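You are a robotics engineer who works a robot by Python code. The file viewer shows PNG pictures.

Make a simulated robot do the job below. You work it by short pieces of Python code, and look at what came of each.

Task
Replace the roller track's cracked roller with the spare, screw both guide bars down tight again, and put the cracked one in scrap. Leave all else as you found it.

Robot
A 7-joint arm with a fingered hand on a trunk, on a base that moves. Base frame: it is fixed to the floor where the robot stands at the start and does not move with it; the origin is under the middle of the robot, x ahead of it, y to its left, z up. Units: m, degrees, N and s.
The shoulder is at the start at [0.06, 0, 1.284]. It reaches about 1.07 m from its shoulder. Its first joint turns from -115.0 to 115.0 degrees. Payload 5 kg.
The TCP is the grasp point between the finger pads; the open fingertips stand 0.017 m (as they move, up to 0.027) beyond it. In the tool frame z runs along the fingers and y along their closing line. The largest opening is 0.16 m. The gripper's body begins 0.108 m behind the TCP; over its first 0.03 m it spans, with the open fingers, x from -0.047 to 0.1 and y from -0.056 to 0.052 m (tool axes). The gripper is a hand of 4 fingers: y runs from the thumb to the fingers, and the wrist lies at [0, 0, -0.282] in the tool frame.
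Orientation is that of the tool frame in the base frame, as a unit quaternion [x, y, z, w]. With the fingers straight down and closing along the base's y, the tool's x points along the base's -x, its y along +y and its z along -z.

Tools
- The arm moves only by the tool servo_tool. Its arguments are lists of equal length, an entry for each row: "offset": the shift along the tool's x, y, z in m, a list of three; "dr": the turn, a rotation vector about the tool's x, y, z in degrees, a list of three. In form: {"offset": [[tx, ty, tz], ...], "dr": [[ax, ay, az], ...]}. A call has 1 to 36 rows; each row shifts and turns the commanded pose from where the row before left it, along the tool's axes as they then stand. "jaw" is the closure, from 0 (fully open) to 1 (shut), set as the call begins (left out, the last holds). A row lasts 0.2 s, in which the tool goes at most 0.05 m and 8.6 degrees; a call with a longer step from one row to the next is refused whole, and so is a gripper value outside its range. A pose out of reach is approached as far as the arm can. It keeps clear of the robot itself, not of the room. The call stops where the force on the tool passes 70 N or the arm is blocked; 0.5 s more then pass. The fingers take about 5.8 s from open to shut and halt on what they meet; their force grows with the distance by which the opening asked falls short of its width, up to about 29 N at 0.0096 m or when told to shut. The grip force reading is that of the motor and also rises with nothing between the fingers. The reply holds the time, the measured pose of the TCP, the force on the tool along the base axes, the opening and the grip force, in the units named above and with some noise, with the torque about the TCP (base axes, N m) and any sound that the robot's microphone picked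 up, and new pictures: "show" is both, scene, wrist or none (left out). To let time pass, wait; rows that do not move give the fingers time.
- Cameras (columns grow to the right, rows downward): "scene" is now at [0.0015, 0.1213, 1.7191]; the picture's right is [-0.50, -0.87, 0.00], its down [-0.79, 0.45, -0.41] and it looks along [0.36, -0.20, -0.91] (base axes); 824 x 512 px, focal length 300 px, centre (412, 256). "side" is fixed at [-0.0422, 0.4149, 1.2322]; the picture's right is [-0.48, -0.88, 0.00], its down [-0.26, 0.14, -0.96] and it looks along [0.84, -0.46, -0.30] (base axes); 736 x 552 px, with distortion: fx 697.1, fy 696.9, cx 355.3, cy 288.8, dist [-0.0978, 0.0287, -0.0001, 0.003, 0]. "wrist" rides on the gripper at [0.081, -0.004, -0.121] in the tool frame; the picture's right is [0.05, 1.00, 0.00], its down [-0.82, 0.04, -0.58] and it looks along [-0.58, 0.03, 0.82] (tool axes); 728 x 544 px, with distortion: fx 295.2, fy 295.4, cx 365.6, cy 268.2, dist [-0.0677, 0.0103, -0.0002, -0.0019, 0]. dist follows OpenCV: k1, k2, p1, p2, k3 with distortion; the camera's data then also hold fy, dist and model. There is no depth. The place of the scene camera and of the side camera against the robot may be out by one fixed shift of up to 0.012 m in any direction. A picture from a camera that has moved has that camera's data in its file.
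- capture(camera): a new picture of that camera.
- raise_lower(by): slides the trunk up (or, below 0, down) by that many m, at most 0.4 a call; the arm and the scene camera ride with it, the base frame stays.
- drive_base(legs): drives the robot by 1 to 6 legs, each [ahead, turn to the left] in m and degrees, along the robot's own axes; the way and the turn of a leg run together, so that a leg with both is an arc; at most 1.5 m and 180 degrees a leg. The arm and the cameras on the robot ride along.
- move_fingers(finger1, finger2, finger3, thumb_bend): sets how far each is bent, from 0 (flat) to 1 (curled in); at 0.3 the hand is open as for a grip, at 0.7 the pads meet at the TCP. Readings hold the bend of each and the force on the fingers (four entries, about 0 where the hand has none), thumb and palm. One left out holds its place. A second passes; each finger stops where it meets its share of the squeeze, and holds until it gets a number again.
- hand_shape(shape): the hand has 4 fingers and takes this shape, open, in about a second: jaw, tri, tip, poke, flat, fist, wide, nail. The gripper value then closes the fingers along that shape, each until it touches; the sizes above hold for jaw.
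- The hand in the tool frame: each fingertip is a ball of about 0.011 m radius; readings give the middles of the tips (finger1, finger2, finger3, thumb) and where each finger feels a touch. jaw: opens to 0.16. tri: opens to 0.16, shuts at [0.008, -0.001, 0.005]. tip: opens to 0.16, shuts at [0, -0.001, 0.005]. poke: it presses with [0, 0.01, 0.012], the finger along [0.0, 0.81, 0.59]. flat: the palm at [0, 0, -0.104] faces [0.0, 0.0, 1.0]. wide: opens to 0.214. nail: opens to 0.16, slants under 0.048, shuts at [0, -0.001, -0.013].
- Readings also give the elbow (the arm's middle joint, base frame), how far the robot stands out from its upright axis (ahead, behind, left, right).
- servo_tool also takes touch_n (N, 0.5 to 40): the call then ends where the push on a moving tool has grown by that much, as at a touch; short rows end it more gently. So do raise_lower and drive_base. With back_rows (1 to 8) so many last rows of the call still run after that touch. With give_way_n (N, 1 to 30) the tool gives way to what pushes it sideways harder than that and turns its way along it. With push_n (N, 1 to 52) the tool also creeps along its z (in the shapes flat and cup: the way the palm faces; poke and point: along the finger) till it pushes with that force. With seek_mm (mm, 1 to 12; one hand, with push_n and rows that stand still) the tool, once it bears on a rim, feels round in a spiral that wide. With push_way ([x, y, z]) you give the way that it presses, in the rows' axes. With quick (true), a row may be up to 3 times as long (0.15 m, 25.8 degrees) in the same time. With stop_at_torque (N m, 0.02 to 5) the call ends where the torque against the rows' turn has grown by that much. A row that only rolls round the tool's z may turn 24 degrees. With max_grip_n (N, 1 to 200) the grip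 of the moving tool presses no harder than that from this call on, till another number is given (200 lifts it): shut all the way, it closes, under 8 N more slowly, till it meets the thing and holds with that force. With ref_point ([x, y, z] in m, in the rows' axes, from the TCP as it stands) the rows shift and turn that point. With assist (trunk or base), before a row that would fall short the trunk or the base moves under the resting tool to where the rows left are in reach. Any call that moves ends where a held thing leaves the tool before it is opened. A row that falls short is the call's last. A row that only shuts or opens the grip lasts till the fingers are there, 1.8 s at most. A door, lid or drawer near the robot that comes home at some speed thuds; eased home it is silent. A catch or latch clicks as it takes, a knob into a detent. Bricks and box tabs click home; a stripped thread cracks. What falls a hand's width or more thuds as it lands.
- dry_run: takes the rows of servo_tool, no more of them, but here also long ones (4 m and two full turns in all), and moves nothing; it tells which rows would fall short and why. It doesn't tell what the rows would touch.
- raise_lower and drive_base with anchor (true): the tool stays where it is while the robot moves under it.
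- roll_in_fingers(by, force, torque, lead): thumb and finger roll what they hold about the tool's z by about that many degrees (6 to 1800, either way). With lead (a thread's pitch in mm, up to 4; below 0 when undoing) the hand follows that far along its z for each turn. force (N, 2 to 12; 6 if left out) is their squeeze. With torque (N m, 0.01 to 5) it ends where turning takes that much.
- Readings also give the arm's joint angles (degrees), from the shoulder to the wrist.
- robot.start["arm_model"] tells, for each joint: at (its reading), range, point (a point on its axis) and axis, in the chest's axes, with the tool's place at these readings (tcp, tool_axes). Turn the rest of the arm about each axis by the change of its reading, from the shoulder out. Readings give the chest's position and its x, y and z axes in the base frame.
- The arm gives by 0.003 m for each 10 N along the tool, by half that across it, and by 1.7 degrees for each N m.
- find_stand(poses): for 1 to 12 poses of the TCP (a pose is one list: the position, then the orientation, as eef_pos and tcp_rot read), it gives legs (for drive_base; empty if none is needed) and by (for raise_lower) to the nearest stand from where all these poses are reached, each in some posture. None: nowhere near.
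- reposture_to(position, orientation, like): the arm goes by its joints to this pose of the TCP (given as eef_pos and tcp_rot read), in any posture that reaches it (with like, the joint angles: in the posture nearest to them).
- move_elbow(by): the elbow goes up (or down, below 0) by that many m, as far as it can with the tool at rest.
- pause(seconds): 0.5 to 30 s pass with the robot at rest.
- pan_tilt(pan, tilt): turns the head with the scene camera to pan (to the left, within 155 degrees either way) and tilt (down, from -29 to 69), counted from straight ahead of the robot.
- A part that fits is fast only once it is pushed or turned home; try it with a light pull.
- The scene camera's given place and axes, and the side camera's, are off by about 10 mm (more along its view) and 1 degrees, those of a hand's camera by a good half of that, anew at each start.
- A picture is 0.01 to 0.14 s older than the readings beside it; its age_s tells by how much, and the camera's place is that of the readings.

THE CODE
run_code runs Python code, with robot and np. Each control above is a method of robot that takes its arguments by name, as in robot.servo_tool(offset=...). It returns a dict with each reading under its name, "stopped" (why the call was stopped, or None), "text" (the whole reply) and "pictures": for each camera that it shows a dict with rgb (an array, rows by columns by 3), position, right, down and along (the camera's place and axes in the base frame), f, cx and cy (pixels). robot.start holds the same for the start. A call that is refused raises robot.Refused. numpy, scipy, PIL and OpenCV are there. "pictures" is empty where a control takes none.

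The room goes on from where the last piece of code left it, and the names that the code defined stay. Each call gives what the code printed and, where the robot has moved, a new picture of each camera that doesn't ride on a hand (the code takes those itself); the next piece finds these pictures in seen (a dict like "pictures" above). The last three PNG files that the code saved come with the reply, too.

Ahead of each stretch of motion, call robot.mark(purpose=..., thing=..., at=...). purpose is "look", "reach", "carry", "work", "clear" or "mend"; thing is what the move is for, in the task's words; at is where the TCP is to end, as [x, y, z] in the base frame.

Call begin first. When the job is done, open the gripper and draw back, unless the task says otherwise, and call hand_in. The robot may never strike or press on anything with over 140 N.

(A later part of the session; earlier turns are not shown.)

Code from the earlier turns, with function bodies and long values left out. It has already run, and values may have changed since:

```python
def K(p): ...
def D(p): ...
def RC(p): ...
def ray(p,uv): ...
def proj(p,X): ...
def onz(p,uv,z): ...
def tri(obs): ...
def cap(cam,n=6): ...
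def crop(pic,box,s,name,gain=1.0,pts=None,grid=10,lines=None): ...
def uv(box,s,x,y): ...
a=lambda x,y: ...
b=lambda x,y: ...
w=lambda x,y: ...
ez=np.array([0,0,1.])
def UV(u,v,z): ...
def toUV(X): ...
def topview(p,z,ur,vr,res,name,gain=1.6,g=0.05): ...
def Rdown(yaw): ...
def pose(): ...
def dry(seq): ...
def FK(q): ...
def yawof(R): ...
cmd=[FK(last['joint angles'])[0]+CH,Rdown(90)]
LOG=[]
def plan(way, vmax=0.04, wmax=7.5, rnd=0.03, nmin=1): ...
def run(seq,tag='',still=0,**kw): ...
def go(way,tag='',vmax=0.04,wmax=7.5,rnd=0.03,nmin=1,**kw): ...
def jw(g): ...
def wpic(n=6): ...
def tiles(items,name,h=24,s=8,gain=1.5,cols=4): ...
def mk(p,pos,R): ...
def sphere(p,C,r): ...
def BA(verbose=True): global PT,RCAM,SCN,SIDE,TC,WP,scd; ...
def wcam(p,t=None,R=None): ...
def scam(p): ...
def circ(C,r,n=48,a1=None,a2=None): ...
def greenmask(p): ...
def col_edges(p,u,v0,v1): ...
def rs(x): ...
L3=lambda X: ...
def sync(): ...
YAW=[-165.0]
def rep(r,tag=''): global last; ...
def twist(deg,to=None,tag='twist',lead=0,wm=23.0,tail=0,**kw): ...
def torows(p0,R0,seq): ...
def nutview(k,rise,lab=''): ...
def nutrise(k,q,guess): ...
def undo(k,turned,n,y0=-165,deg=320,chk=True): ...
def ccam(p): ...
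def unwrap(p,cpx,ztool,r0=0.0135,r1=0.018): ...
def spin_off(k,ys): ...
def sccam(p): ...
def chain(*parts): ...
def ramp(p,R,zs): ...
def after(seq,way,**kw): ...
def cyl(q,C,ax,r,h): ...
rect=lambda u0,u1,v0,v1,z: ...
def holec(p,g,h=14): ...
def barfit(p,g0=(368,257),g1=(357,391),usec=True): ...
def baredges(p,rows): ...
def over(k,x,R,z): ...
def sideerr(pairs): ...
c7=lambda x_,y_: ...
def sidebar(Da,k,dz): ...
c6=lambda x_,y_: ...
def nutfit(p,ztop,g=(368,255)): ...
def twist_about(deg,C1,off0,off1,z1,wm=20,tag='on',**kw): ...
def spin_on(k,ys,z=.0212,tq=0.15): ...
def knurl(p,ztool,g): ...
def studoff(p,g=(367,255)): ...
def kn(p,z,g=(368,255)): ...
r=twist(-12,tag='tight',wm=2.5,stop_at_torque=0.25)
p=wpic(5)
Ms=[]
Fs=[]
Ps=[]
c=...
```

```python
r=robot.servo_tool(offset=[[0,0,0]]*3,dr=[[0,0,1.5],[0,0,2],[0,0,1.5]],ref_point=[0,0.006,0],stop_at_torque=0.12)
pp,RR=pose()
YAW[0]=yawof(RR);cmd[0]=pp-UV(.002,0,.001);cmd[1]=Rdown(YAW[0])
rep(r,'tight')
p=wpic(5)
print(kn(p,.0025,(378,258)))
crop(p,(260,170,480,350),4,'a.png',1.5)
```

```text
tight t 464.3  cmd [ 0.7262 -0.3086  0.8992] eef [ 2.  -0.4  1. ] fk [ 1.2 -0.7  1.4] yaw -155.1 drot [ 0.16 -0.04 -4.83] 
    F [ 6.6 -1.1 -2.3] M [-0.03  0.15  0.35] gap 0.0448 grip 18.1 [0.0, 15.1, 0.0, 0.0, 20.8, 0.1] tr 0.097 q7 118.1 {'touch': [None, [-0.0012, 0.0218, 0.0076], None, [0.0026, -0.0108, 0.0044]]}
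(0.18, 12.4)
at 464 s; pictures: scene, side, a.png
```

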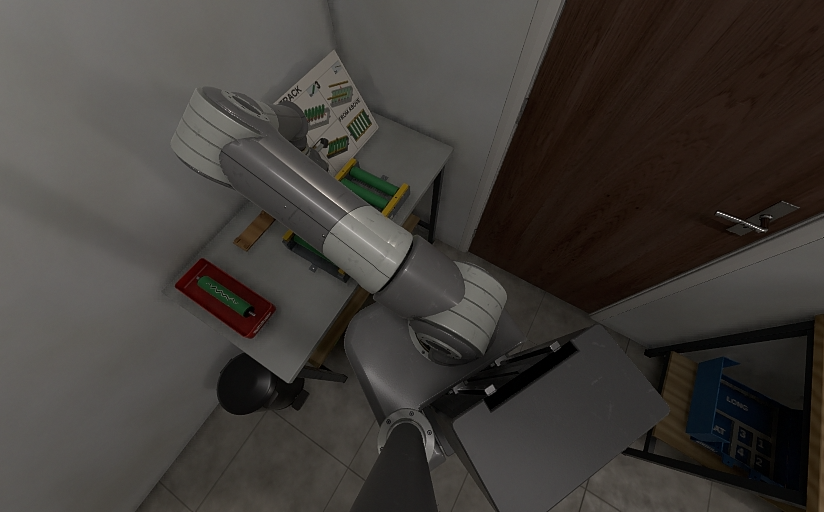

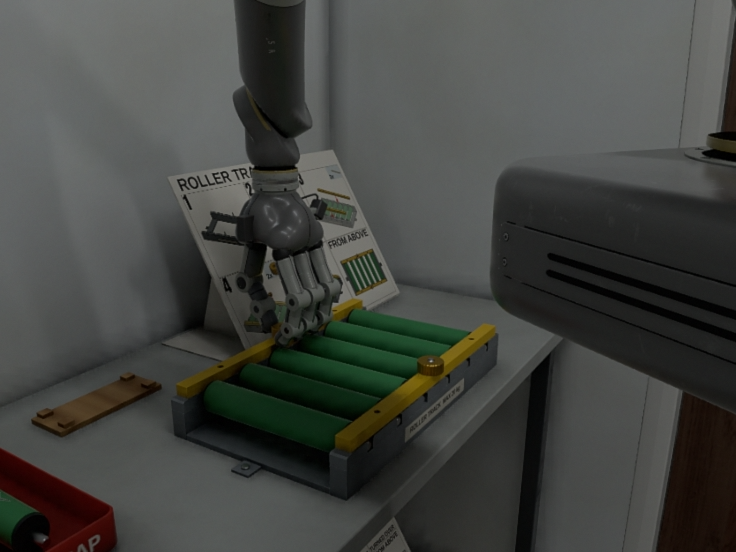

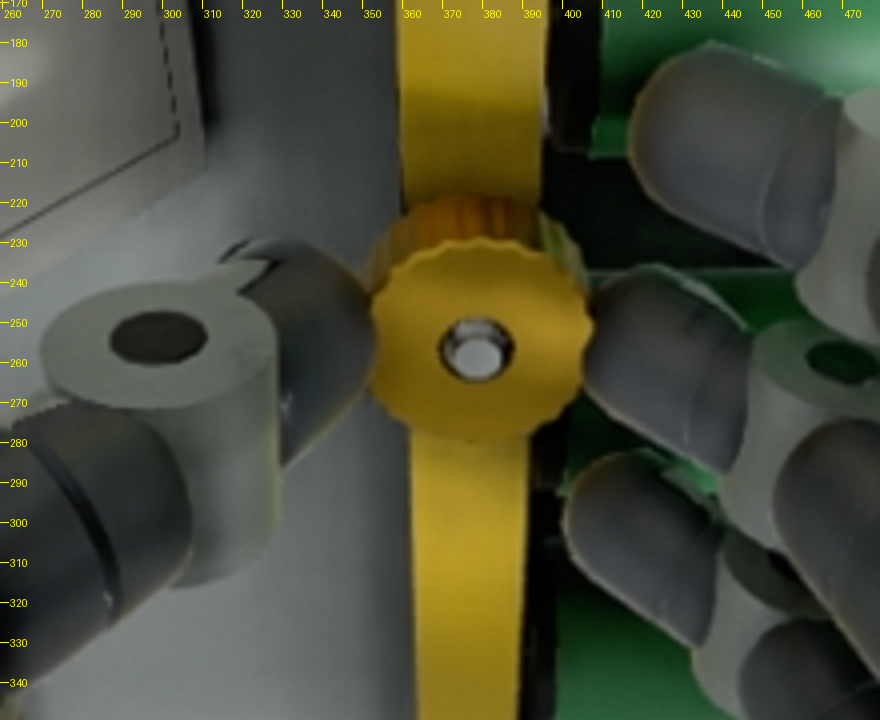

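```python
pp,RR=pose()
YAW[0]=yawof(RR);cmd[0]=pp-UV(.003,0,.001);cmd[1]=Rdown(YAW[0])
print(toUV(cmd[0]),YAW)
end=UV(.60,-.34,1.06)
seq=plan([(cmd[0]+ez*.07,cmd[1]),(end,cmd[1])],0.03,7.5,0.03,1)
o,d=torows(cmd[0],cmd[1],seq)
print(len(seq),robot.dry_run(offset=o,dr=d)['text'][:300])
robot.mark(purpose='clear',thing='far guide bar nut',at=L3(end))
r=run([tuple(cmd)],'open',jaw=jw(0.052),still=3)
if max(r['finger forces'])<1.0 and not r['stopped']:
    r=run(seq,'back')
    p=wpic(5)
    from PIL import Image
    Image.fromarray(np.clip(p['rgb'].astype(float)*1.4,0,255).astype(np.uint8)).resize((1456,1088),Image.LANCZOS).save('b.png')
    s=cap('side',5)
    crop(s,(160,290,510,500),4,'a.png',1.9)
```

```text
[ 0.7253 -0.309   0.8992] [np.float64(-155.0918350479021)]
10 every row is in reach
fingertips at the last pose, as now bent (base frame): [[0.672, -0.045, 1.055], [0.662, -0.016, 1.054], [0.647, 0.01, 1.055], [0.706, 0.003, 1.057]]
open t 466.0  cmd [ 0.7253 -0.309   0.8992] eef [ 0.1 -0.3  1.7] fk [0.5 0.6 2. ] yaw -155.9 drot [ 0.11 -0.2  -0.83] 
    F [ 0.9 -0.4 -0.1] M [ 0.   -0.04  0.  ] gap 0.0528 grip 0.0 [0.0, 0.1, 0.0, 0.0, 0.0, 0.0] tr 0.097 q7 118.5 {'mean force': [1.01, 0.71, -0.69]}
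back t 468.4  cmd [ 0.6  -0.34  1.06] eef [-0.7  1.4  1.4] fk [-1.2  1.7  1.1] yaw -155.9 drot [ 0.16 -0.3  -0.83] 
    F [-0.6  0.8 -0.2] M [ 0.02 -0.   -0.02] gap 0.0527 grip 0.0 [0.0, 0.1, 0.1, 0.0, 0.0, 0.0] tr 0.097 q7 110.4
at 468 s; pictures: scene, side, b.png, a.png
```

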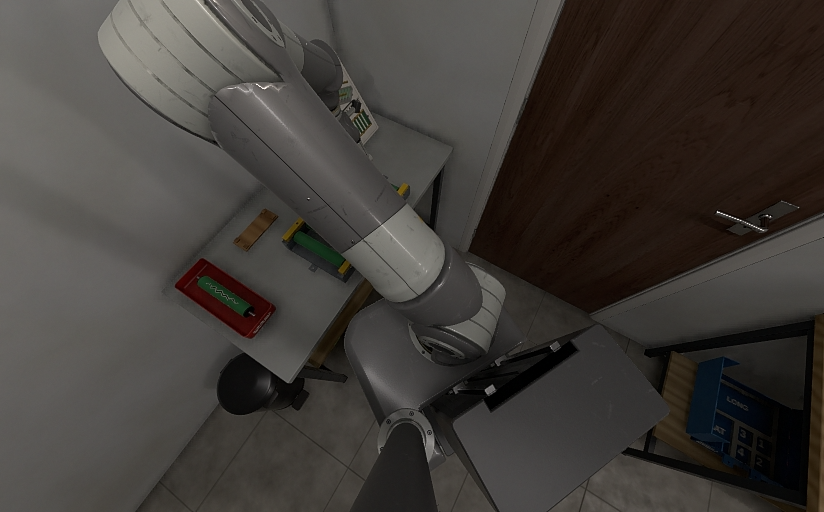

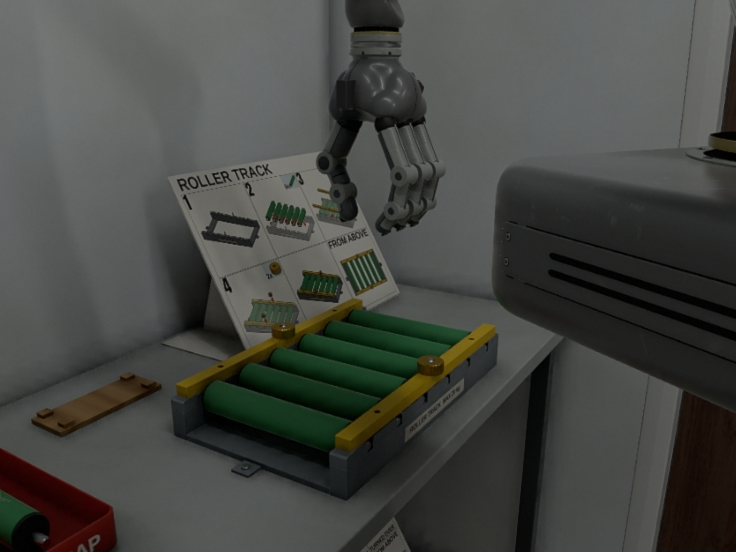

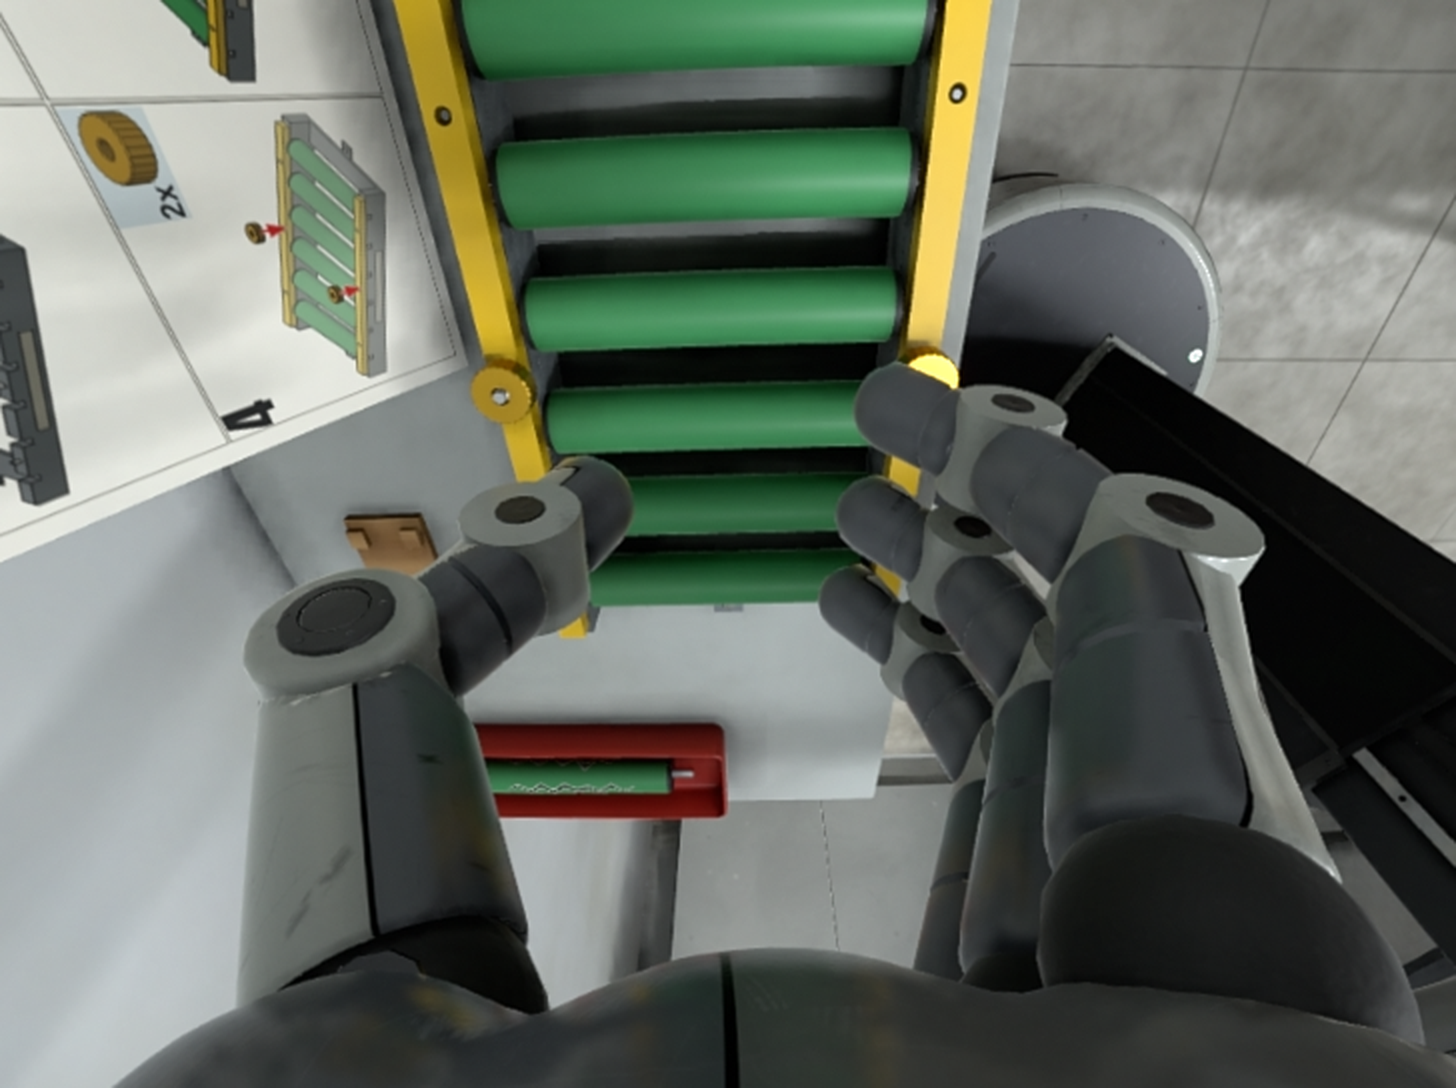

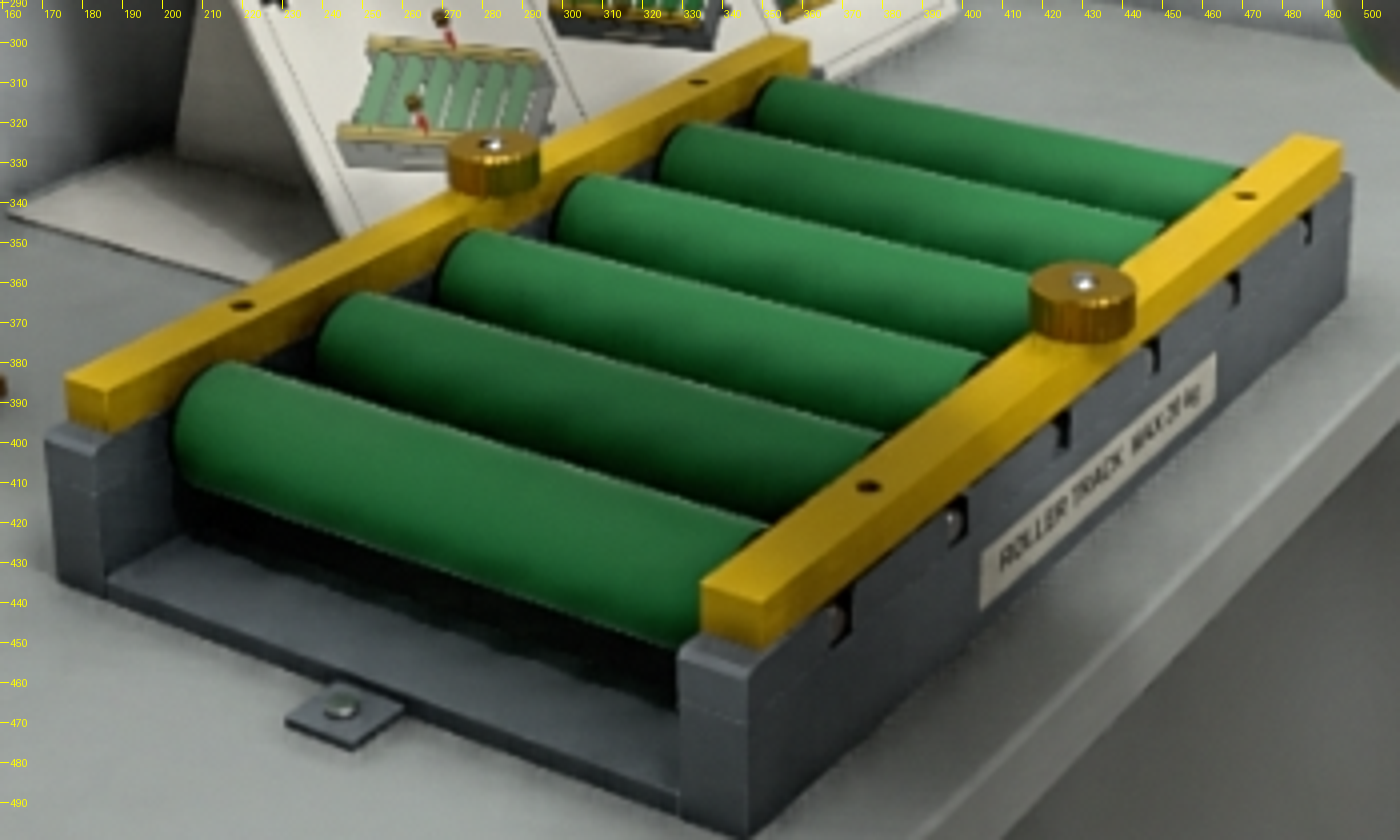

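```python
end=UV(.51,-.40,1.07)
seq=plan([(end,cmd[1])],0.015,7.5,0.03,1)
o,d=torows(cmd[0],cmd[1],seq)
t=robot.dry_run(offset=o,dr=d)['text'];print(len(seq),t[:200])
if t.startswith('every row'):
    robot.mark(purpose='clear',thing='roller track',at=L3(end))
    r=run(seq,'back',jaw=0.0)
s=cap('side',5)
s0=robot.start['pictures']['side']['rgb']
Image.fromarray(np.clip(np.vstack([s0[130:552,0:600],s['rgb'][130:552,0:600]]).astype(float)*1.7,0,255).astype(np.uint8)).resize((1080,1519),Image.LANCZOS).save('a.png')
```

```text
9 every row is in reach
fingertips at the last pose, as now bent (base frame): [[0.617, -0.142, 1.063], [0.604, -0.115, 1.064], [0.592, -0.088, 1.063], [0.674, -0.084, 1.067]]
back t 470.6  cmd [ 0.51 -0.4   1.07] eef [-2.3  2.5  1.3] fk [-2.   2.9  0.7] yaw -155.9 drot [ 0.11 -0.2  -0.83] 
    F [0.3 1.  0.7] M [-0.03 -0.05  0.01] gap 0.1587 grip 0.1 [0.1, 0.0, 0.0, 0.0, 0.1, 0.0] tr 0.097 q7 100.0
at 471 s; pictures: scene, side, a.png
```

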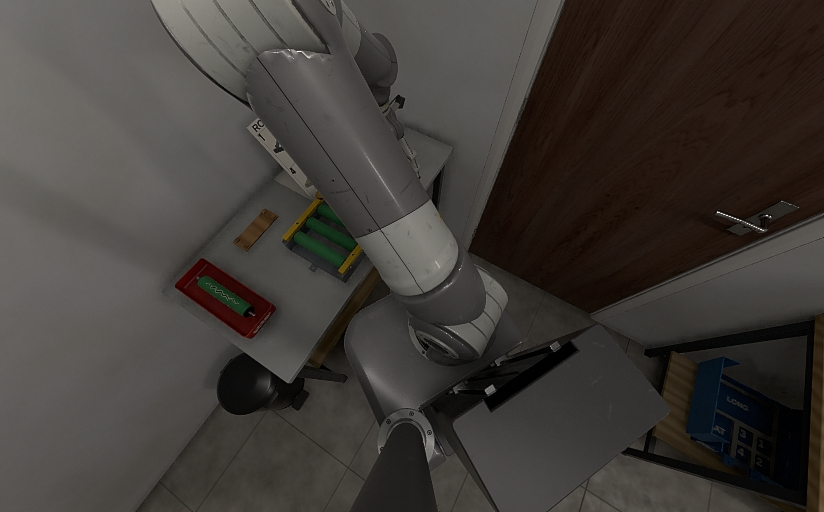

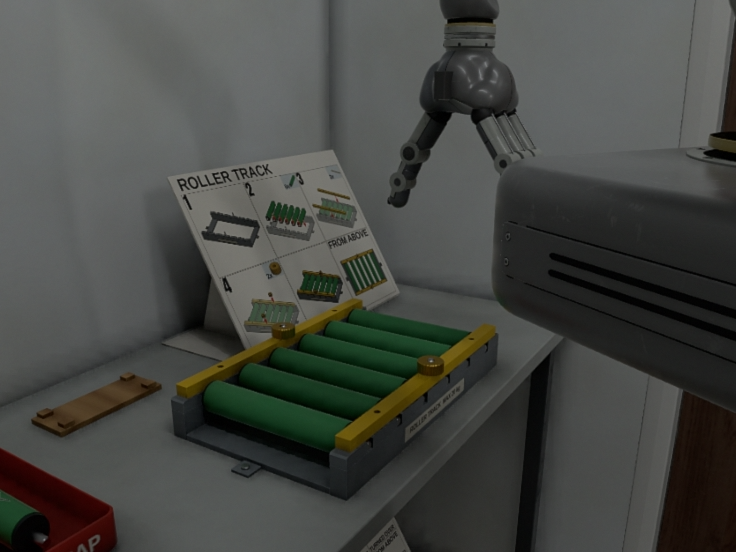

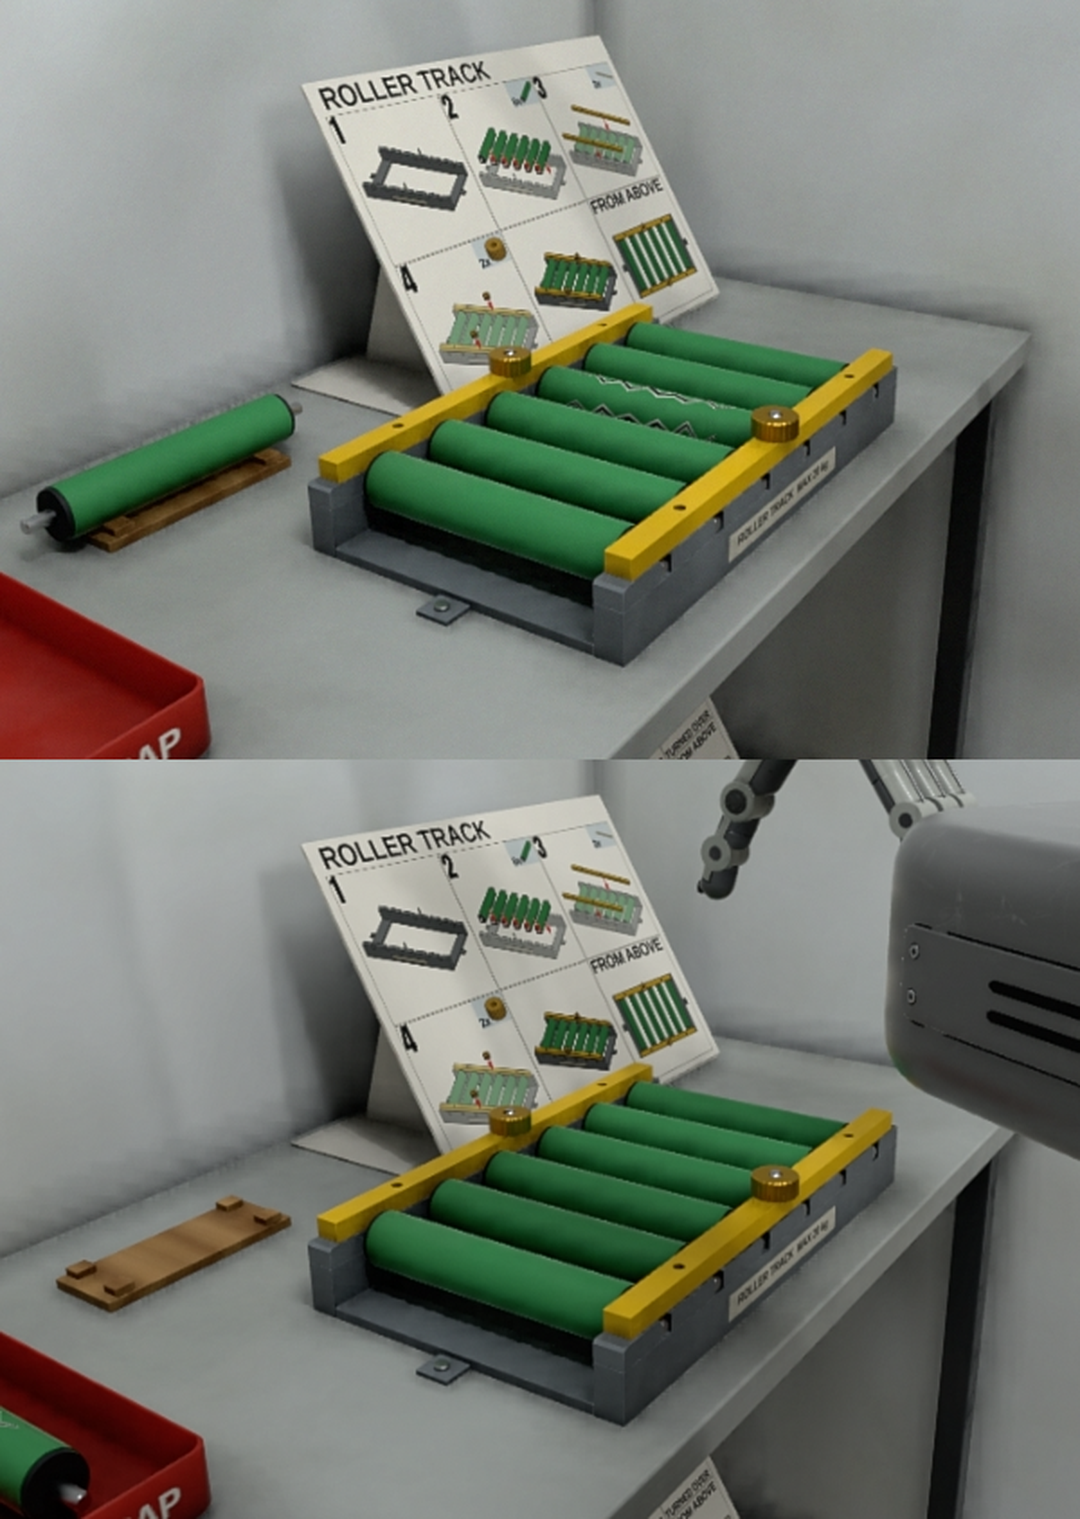

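Request:
hand_in()

```text
Handed in.
```

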